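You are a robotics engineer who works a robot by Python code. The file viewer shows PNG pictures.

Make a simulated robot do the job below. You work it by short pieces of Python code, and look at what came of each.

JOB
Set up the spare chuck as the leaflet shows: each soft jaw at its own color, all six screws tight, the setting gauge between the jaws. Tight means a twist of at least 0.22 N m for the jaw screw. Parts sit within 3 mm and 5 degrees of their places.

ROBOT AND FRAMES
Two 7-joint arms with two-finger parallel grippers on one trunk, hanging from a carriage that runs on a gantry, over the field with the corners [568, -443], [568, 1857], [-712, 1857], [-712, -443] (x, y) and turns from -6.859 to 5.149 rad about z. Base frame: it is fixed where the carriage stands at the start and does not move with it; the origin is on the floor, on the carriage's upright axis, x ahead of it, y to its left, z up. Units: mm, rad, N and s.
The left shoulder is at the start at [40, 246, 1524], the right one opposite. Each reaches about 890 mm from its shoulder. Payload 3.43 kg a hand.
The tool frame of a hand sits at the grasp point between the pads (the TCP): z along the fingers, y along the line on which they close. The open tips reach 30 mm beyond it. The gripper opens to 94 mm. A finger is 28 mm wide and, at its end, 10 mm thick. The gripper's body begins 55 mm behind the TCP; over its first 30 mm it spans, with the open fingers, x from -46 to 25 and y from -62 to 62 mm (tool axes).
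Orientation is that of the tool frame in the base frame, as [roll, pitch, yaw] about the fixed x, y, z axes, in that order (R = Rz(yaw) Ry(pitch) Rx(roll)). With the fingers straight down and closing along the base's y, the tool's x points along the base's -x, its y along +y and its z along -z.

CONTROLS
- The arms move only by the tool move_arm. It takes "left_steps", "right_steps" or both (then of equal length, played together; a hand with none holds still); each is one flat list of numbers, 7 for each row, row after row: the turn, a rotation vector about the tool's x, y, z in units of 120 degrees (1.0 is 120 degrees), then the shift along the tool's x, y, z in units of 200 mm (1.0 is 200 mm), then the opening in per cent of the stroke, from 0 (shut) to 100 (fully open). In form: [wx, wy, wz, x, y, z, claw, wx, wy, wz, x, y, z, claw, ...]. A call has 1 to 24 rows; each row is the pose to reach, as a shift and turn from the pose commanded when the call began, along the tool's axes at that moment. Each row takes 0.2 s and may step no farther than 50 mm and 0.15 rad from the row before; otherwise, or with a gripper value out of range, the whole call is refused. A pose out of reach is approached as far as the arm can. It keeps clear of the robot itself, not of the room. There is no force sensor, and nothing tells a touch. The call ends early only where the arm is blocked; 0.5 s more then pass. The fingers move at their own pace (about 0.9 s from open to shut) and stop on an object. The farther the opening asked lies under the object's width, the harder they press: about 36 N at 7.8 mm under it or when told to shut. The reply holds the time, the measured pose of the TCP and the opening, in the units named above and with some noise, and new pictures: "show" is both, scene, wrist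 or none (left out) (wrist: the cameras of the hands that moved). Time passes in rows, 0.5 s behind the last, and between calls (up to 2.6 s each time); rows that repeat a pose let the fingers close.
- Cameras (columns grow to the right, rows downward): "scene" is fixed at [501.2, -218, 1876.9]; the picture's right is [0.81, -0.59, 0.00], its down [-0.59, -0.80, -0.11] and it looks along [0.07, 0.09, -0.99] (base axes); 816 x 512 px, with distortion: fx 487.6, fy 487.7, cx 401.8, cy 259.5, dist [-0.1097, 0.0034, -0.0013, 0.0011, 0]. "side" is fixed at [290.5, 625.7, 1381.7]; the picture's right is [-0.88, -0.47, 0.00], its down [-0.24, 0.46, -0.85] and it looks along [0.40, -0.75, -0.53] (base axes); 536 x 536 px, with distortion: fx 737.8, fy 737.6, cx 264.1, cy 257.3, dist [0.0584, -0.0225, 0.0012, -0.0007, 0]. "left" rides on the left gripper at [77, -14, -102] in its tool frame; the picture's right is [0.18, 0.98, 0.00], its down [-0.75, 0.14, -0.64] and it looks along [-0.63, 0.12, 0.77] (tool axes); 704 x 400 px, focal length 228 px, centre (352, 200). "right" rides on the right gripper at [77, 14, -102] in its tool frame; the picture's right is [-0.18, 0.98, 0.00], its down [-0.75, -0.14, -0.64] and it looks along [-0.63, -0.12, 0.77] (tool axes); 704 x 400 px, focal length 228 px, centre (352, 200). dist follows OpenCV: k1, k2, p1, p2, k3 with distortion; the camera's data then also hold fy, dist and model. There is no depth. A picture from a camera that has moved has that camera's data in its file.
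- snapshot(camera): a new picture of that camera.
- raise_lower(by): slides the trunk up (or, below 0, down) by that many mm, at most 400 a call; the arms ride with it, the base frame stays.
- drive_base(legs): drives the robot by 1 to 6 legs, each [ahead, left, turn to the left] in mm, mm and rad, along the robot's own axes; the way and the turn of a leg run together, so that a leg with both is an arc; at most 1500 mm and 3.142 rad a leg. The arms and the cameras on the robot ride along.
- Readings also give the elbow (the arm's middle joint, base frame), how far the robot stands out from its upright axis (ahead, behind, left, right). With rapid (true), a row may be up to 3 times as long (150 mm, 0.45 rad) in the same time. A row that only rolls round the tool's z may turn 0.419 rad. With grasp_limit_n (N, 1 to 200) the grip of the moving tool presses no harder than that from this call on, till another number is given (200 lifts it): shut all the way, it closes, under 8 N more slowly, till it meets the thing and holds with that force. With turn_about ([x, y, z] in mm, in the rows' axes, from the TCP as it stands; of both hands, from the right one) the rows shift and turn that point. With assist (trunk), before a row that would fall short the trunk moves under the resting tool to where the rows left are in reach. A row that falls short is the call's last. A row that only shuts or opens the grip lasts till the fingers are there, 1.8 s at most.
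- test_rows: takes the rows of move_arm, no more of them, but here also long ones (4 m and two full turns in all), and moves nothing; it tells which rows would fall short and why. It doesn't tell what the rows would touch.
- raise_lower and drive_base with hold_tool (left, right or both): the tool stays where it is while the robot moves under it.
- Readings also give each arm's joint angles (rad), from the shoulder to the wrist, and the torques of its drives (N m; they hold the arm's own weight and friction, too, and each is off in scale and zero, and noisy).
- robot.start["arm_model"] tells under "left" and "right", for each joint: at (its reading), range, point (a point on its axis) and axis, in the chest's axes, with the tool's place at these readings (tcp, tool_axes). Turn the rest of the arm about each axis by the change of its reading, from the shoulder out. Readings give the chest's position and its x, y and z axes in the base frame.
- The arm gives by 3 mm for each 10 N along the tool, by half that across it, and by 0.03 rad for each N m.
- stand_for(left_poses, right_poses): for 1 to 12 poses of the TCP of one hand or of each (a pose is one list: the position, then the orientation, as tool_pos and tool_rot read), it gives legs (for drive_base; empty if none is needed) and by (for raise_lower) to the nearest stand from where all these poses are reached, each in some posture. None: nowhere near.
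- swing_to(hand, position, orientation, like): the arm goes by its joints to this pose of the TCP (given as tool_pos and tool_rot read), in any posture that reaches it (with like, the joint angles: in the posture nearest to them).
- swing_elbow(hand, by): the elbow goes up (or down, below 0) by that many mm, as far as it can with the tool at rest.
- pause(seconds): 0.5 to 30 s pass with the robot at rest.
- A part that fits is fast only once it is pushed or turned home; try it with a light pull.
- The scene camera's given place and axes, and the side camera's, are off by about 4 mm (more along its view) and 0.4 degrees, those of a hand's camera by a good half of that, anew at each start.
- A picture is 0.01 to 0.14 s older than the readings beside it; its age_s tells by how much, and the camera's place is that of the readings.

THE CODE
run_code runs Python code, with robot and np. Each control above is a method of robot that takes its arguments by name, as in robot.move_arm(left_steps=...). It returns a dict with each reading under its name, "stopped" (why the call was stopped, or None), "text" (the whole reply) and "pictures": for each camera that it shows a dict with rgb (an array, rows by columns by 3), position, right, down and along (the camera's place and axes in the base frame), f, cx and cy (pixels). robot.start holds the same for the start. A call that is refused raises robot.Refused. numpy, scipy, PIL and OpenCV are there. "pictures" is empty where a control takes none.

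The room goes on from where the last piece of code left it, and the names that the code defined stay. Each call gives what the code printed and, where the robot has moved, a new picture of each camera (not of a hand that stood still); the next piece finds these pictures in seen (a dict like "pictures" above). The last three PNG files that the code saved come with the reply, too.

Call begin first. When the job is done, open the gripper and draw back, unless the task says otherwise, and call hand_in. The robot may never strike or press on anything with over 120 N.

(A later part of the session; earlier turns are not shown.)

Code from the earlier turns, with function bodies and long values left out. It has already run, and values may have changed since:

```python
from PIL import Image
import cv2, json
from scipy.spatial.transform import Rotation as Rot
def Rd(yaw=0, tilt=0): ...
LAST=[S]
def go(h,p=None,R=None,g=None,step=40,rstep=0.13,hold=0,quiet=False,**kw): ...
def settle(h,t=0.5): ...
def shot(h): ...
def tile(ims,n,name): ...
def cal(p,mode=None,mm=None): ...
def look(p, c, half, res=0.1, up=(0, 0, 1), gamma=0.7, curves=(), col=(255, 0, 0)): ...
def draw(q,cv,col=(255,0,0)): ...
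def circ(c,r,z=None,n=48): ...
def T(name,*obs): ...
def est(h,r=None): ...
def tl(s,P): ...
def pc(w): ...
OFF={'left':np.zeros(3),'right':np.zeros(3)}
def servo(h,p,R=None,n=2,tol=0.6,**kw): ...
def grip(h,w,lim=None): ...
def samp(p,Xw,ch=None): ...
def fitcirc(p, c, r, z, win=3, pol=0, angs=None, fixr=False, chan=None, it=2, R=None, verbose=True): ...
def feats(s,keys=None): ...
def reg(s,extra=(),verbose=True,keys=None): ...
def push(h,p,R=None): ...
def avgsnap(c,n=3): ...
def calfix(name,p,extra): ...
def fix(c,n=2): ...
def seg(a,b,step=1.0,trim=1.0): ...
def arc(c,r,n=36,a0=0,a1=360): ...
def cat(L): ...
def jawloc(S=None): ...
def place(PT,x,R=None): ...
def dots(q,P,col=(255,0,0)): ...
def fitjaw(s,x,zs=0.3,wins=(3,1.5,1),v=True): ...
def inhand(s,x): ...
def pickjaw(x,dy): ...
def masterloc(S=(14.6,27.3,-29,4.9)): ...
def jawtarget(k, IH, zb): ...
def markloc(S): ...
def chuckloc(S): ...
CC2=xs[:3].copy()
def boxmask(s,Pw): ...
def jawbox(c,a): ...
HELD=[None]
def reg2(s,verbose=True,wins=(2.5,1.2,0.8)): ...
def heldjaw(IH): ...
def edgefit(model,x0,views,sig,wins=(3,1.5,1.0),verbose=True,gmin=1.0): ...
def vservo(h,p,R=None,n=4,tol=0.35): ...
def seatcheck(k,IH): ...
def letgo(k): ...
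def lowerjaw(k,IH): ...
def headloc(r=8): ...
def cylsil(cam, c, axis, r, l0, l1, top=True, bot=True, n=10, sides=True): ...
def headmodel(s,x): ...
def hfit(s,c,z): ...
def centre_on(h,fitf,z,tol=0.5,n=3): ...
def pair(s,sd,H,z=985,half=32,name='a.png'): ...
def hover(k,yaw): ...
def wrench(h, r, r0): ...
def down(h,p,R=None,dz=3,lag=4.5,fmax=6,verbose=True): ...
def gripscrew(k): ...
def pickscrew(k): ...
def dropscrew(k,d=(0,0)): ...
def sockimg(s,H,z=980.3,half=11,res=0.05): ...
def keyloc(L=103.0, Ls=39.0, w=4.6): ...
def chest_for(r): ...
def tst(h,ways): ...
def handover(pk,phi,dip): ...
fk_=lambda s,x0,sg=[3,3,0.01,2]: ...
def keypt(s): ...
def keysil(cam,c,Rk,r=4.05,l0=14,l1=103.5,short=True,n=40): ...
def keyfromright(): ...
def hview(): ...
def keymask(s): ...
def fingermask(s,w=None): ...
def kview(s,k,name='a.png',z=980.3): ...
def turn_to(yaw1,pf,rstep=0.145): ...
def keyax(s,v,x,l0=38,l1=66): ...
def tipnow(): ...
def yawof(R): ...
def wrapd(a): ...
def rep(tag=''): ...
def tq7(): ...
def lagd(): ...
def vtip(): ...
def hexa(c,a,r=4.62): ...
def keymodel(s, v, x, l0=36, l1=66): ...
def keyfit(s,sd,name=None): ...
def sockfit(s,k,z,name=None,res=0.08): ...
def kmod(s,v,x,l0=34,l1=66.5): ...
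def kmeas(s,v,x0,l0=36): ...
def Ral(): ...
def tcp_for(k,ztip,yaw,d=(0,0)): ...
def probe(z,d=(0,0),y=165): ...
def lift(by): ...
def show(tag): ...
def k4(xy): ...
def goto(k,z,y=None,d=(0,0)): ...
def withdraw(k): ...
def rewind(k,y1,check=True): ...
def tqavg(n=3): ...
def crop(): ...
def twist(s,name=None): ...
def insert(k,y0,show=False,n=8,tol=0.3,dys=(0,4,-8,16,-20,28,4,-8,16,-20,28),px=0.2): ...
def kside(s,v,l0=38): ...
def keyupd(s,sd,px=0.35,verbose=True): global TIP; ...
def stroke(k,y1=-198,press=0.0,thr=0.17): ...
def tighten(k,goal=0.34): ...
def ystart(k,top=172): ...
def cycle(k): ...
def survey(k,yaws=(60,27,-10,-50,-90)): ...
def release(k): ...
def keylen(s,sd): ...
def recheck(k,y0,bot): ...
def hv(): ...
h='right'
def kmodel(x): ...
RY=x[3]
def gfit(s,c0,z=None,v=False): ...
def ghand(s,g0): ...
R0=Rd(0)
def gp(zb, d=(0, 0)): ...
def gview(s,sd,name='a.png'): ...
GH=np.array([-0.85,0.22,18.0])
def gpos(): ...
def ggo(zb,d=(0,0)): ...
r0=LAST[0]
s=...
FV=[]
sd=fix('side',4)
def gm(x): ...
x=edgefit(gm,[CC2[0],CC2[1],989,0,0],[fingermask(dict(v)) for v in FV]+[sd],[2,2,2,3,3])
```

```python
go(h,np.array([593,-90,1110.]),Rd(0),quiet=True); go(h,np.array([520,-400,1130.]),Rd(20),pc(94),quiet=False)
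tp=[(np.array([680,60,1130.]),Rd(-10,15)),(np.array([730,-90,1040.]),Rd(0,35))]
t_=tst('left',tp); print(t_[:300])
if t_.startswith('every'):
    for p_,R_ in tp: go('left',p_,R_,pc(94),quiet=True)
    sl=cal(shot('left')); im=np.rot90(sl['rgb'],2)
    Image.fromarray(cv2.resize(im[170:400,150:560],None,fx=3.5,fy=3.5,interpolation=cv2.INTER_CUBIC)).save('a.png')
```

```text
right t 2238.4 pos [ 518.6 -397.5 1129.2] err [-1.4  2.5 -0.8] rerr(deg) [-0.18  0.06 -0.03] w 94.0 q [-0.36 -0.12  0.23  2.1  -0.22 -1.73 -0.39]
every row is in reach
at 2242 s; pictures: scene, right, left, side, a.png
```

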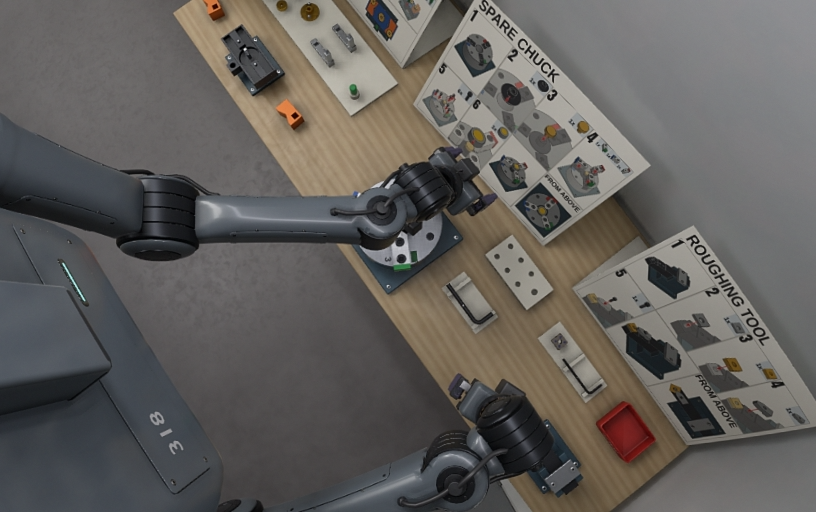

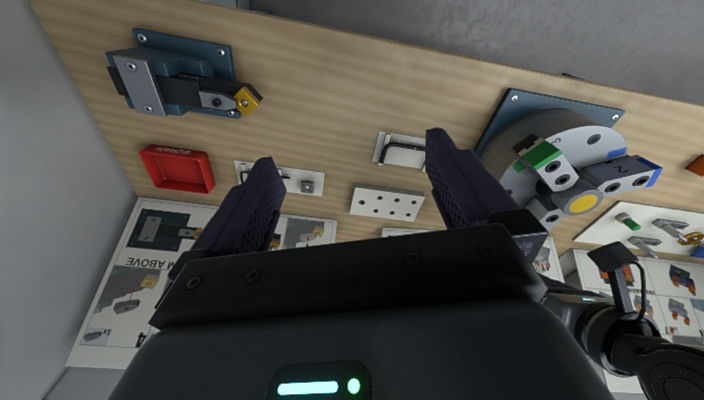

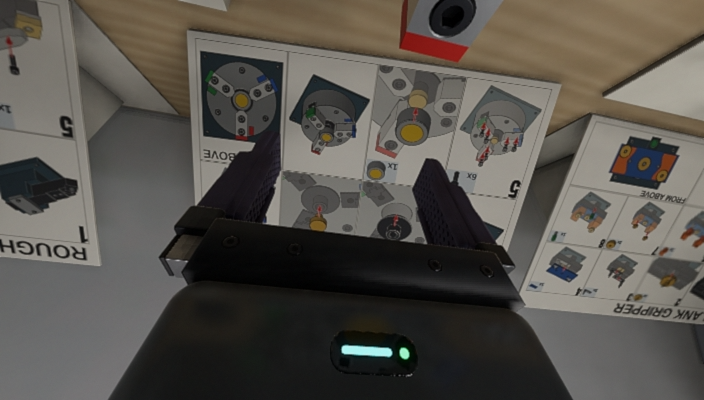

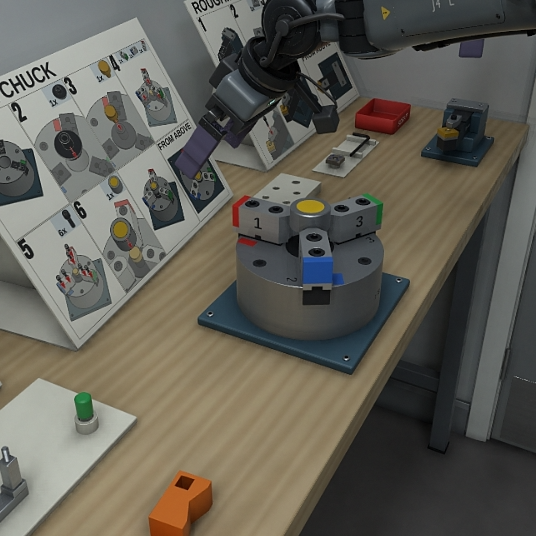

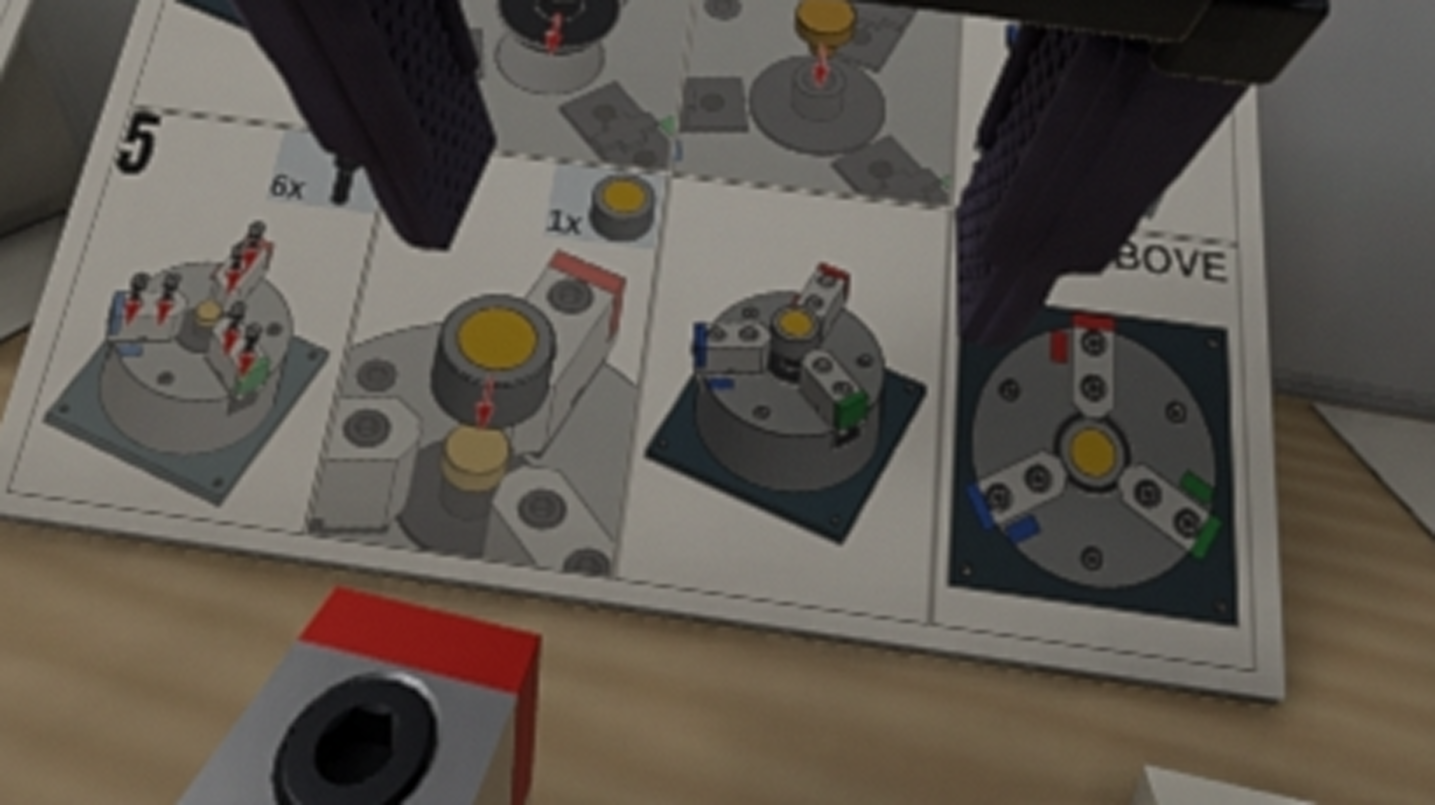

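```python
go('left',[710,-60,1110],Rd(0,25),quiet=True); go('left',[640,80,1140],Rd(-10,10),quiet=True); go('left',[500,220,1150],Rd(-20,0),pc(94))
settle('left',2)
sc=fix('scene',3); sd=fix('side',3)
x=edgefit(gm,[CC2[0],CC2[1],989.5,0,0],[sd,sc],[2,2,2,1,1]); print('gauge',x-np.r_[CC2[:2],0,0,0])
print(robot.start['pictures'].keys(), LAST[0]['text'])
st0=robot.start['pictures']
tile([st0['scene']['rgb'],sc['rgb'].astype(np.uint8),st0['side']['rgb'],sd['rgb'].astype(np.uint8)],2,'a.png')
```

```text
left t 2245.1 pos [ 499.3  222.7 1144.4] err [-0.7  2.7 -5.6] rerr(deg) [-0.11 -0.02  0.2 ] w 93.9 q [-0.41  0.03  0.15  2.16  0.43 -1.77 -0.9 ]
fit [593.77 -62.88 989.95  -0.18   1.11] n 62 of 72 inl 51
gauge [  0.5    0.18 989.95  -0.18   1.11]
dict_keys(['scene', 'right', 'left', 'side']) t: 2247.1
left_tool_pos: [499.4, 222.3, 1144.1]
left_tool_rot: [-3.141, -0.001, 2.796]
left_gripper_width: 93.9
left_joint angles: [-0.414, 0.03, 0.145, 2.159, 0.435, -1.775, -0.892]
left_joint torques: [3.1, 3.97, 1.32, 9.31, -0.18, -0.21, 0.0]
left_elbow: [153.1, 150.6, 1298.8]
right_tool_pos: [519.0, -399.3, 1128.7]
right_tool_rot: [-3.14, -0.001, -2.793]
right_gripper_width: 94.0
right_joint angles: [-0.365, -0.124, 0.227, 2.108, -0.22, -1.728, -0.389]
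right_joint torques: [5.02, 0.29, 1.81, 11.49, -0.19, 0.26, -0.05]
right_elbow: [165.2, -321.7, 1294.1]
trunk travel left (down, up): [-773.0, 8.0]
robot x, y, heading: [220.2, -110.6, -0.004]
stands out: [349.0, 131.0, 397.0, 351.0]
chest position: [219.1, -111.2, 1619.2]
chest axes: [[1.0, -0.0022, 0.0], [0.0022, 1.0, 0.0], [0.0, 0.0, 1.0]]
at 2247 s; pictures: scene, left, side, a.png
```

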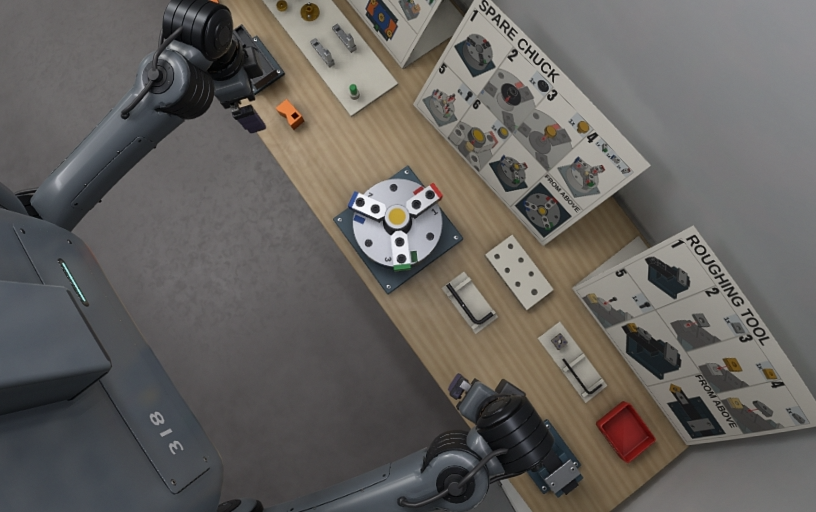

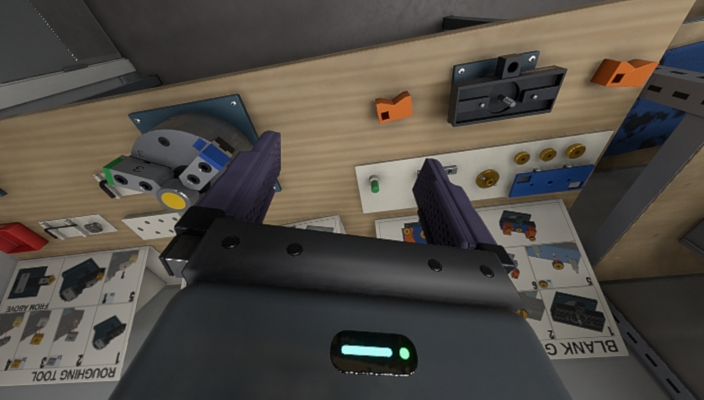

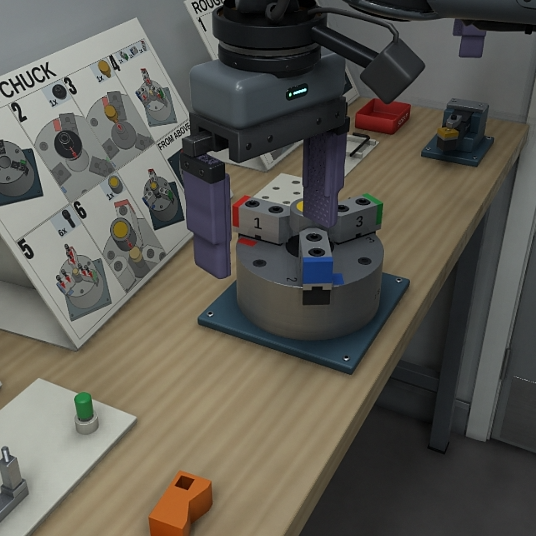

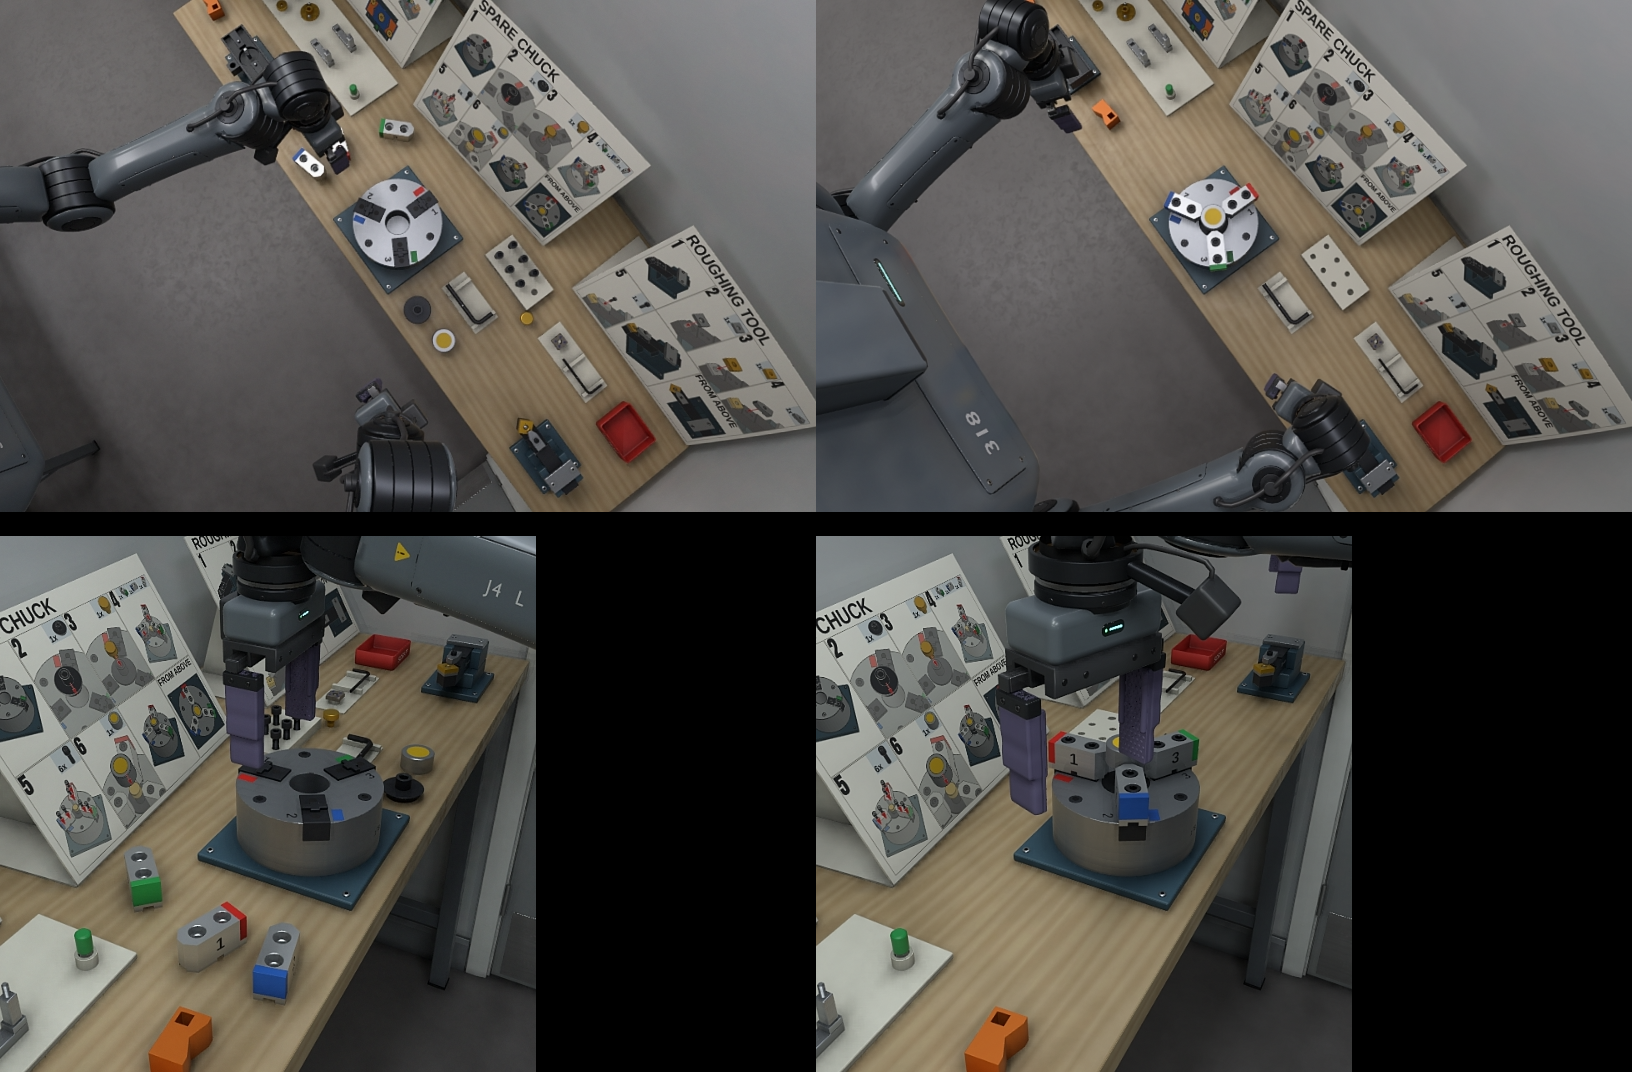

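Request:
hand_in()

```text
Handed in.
```

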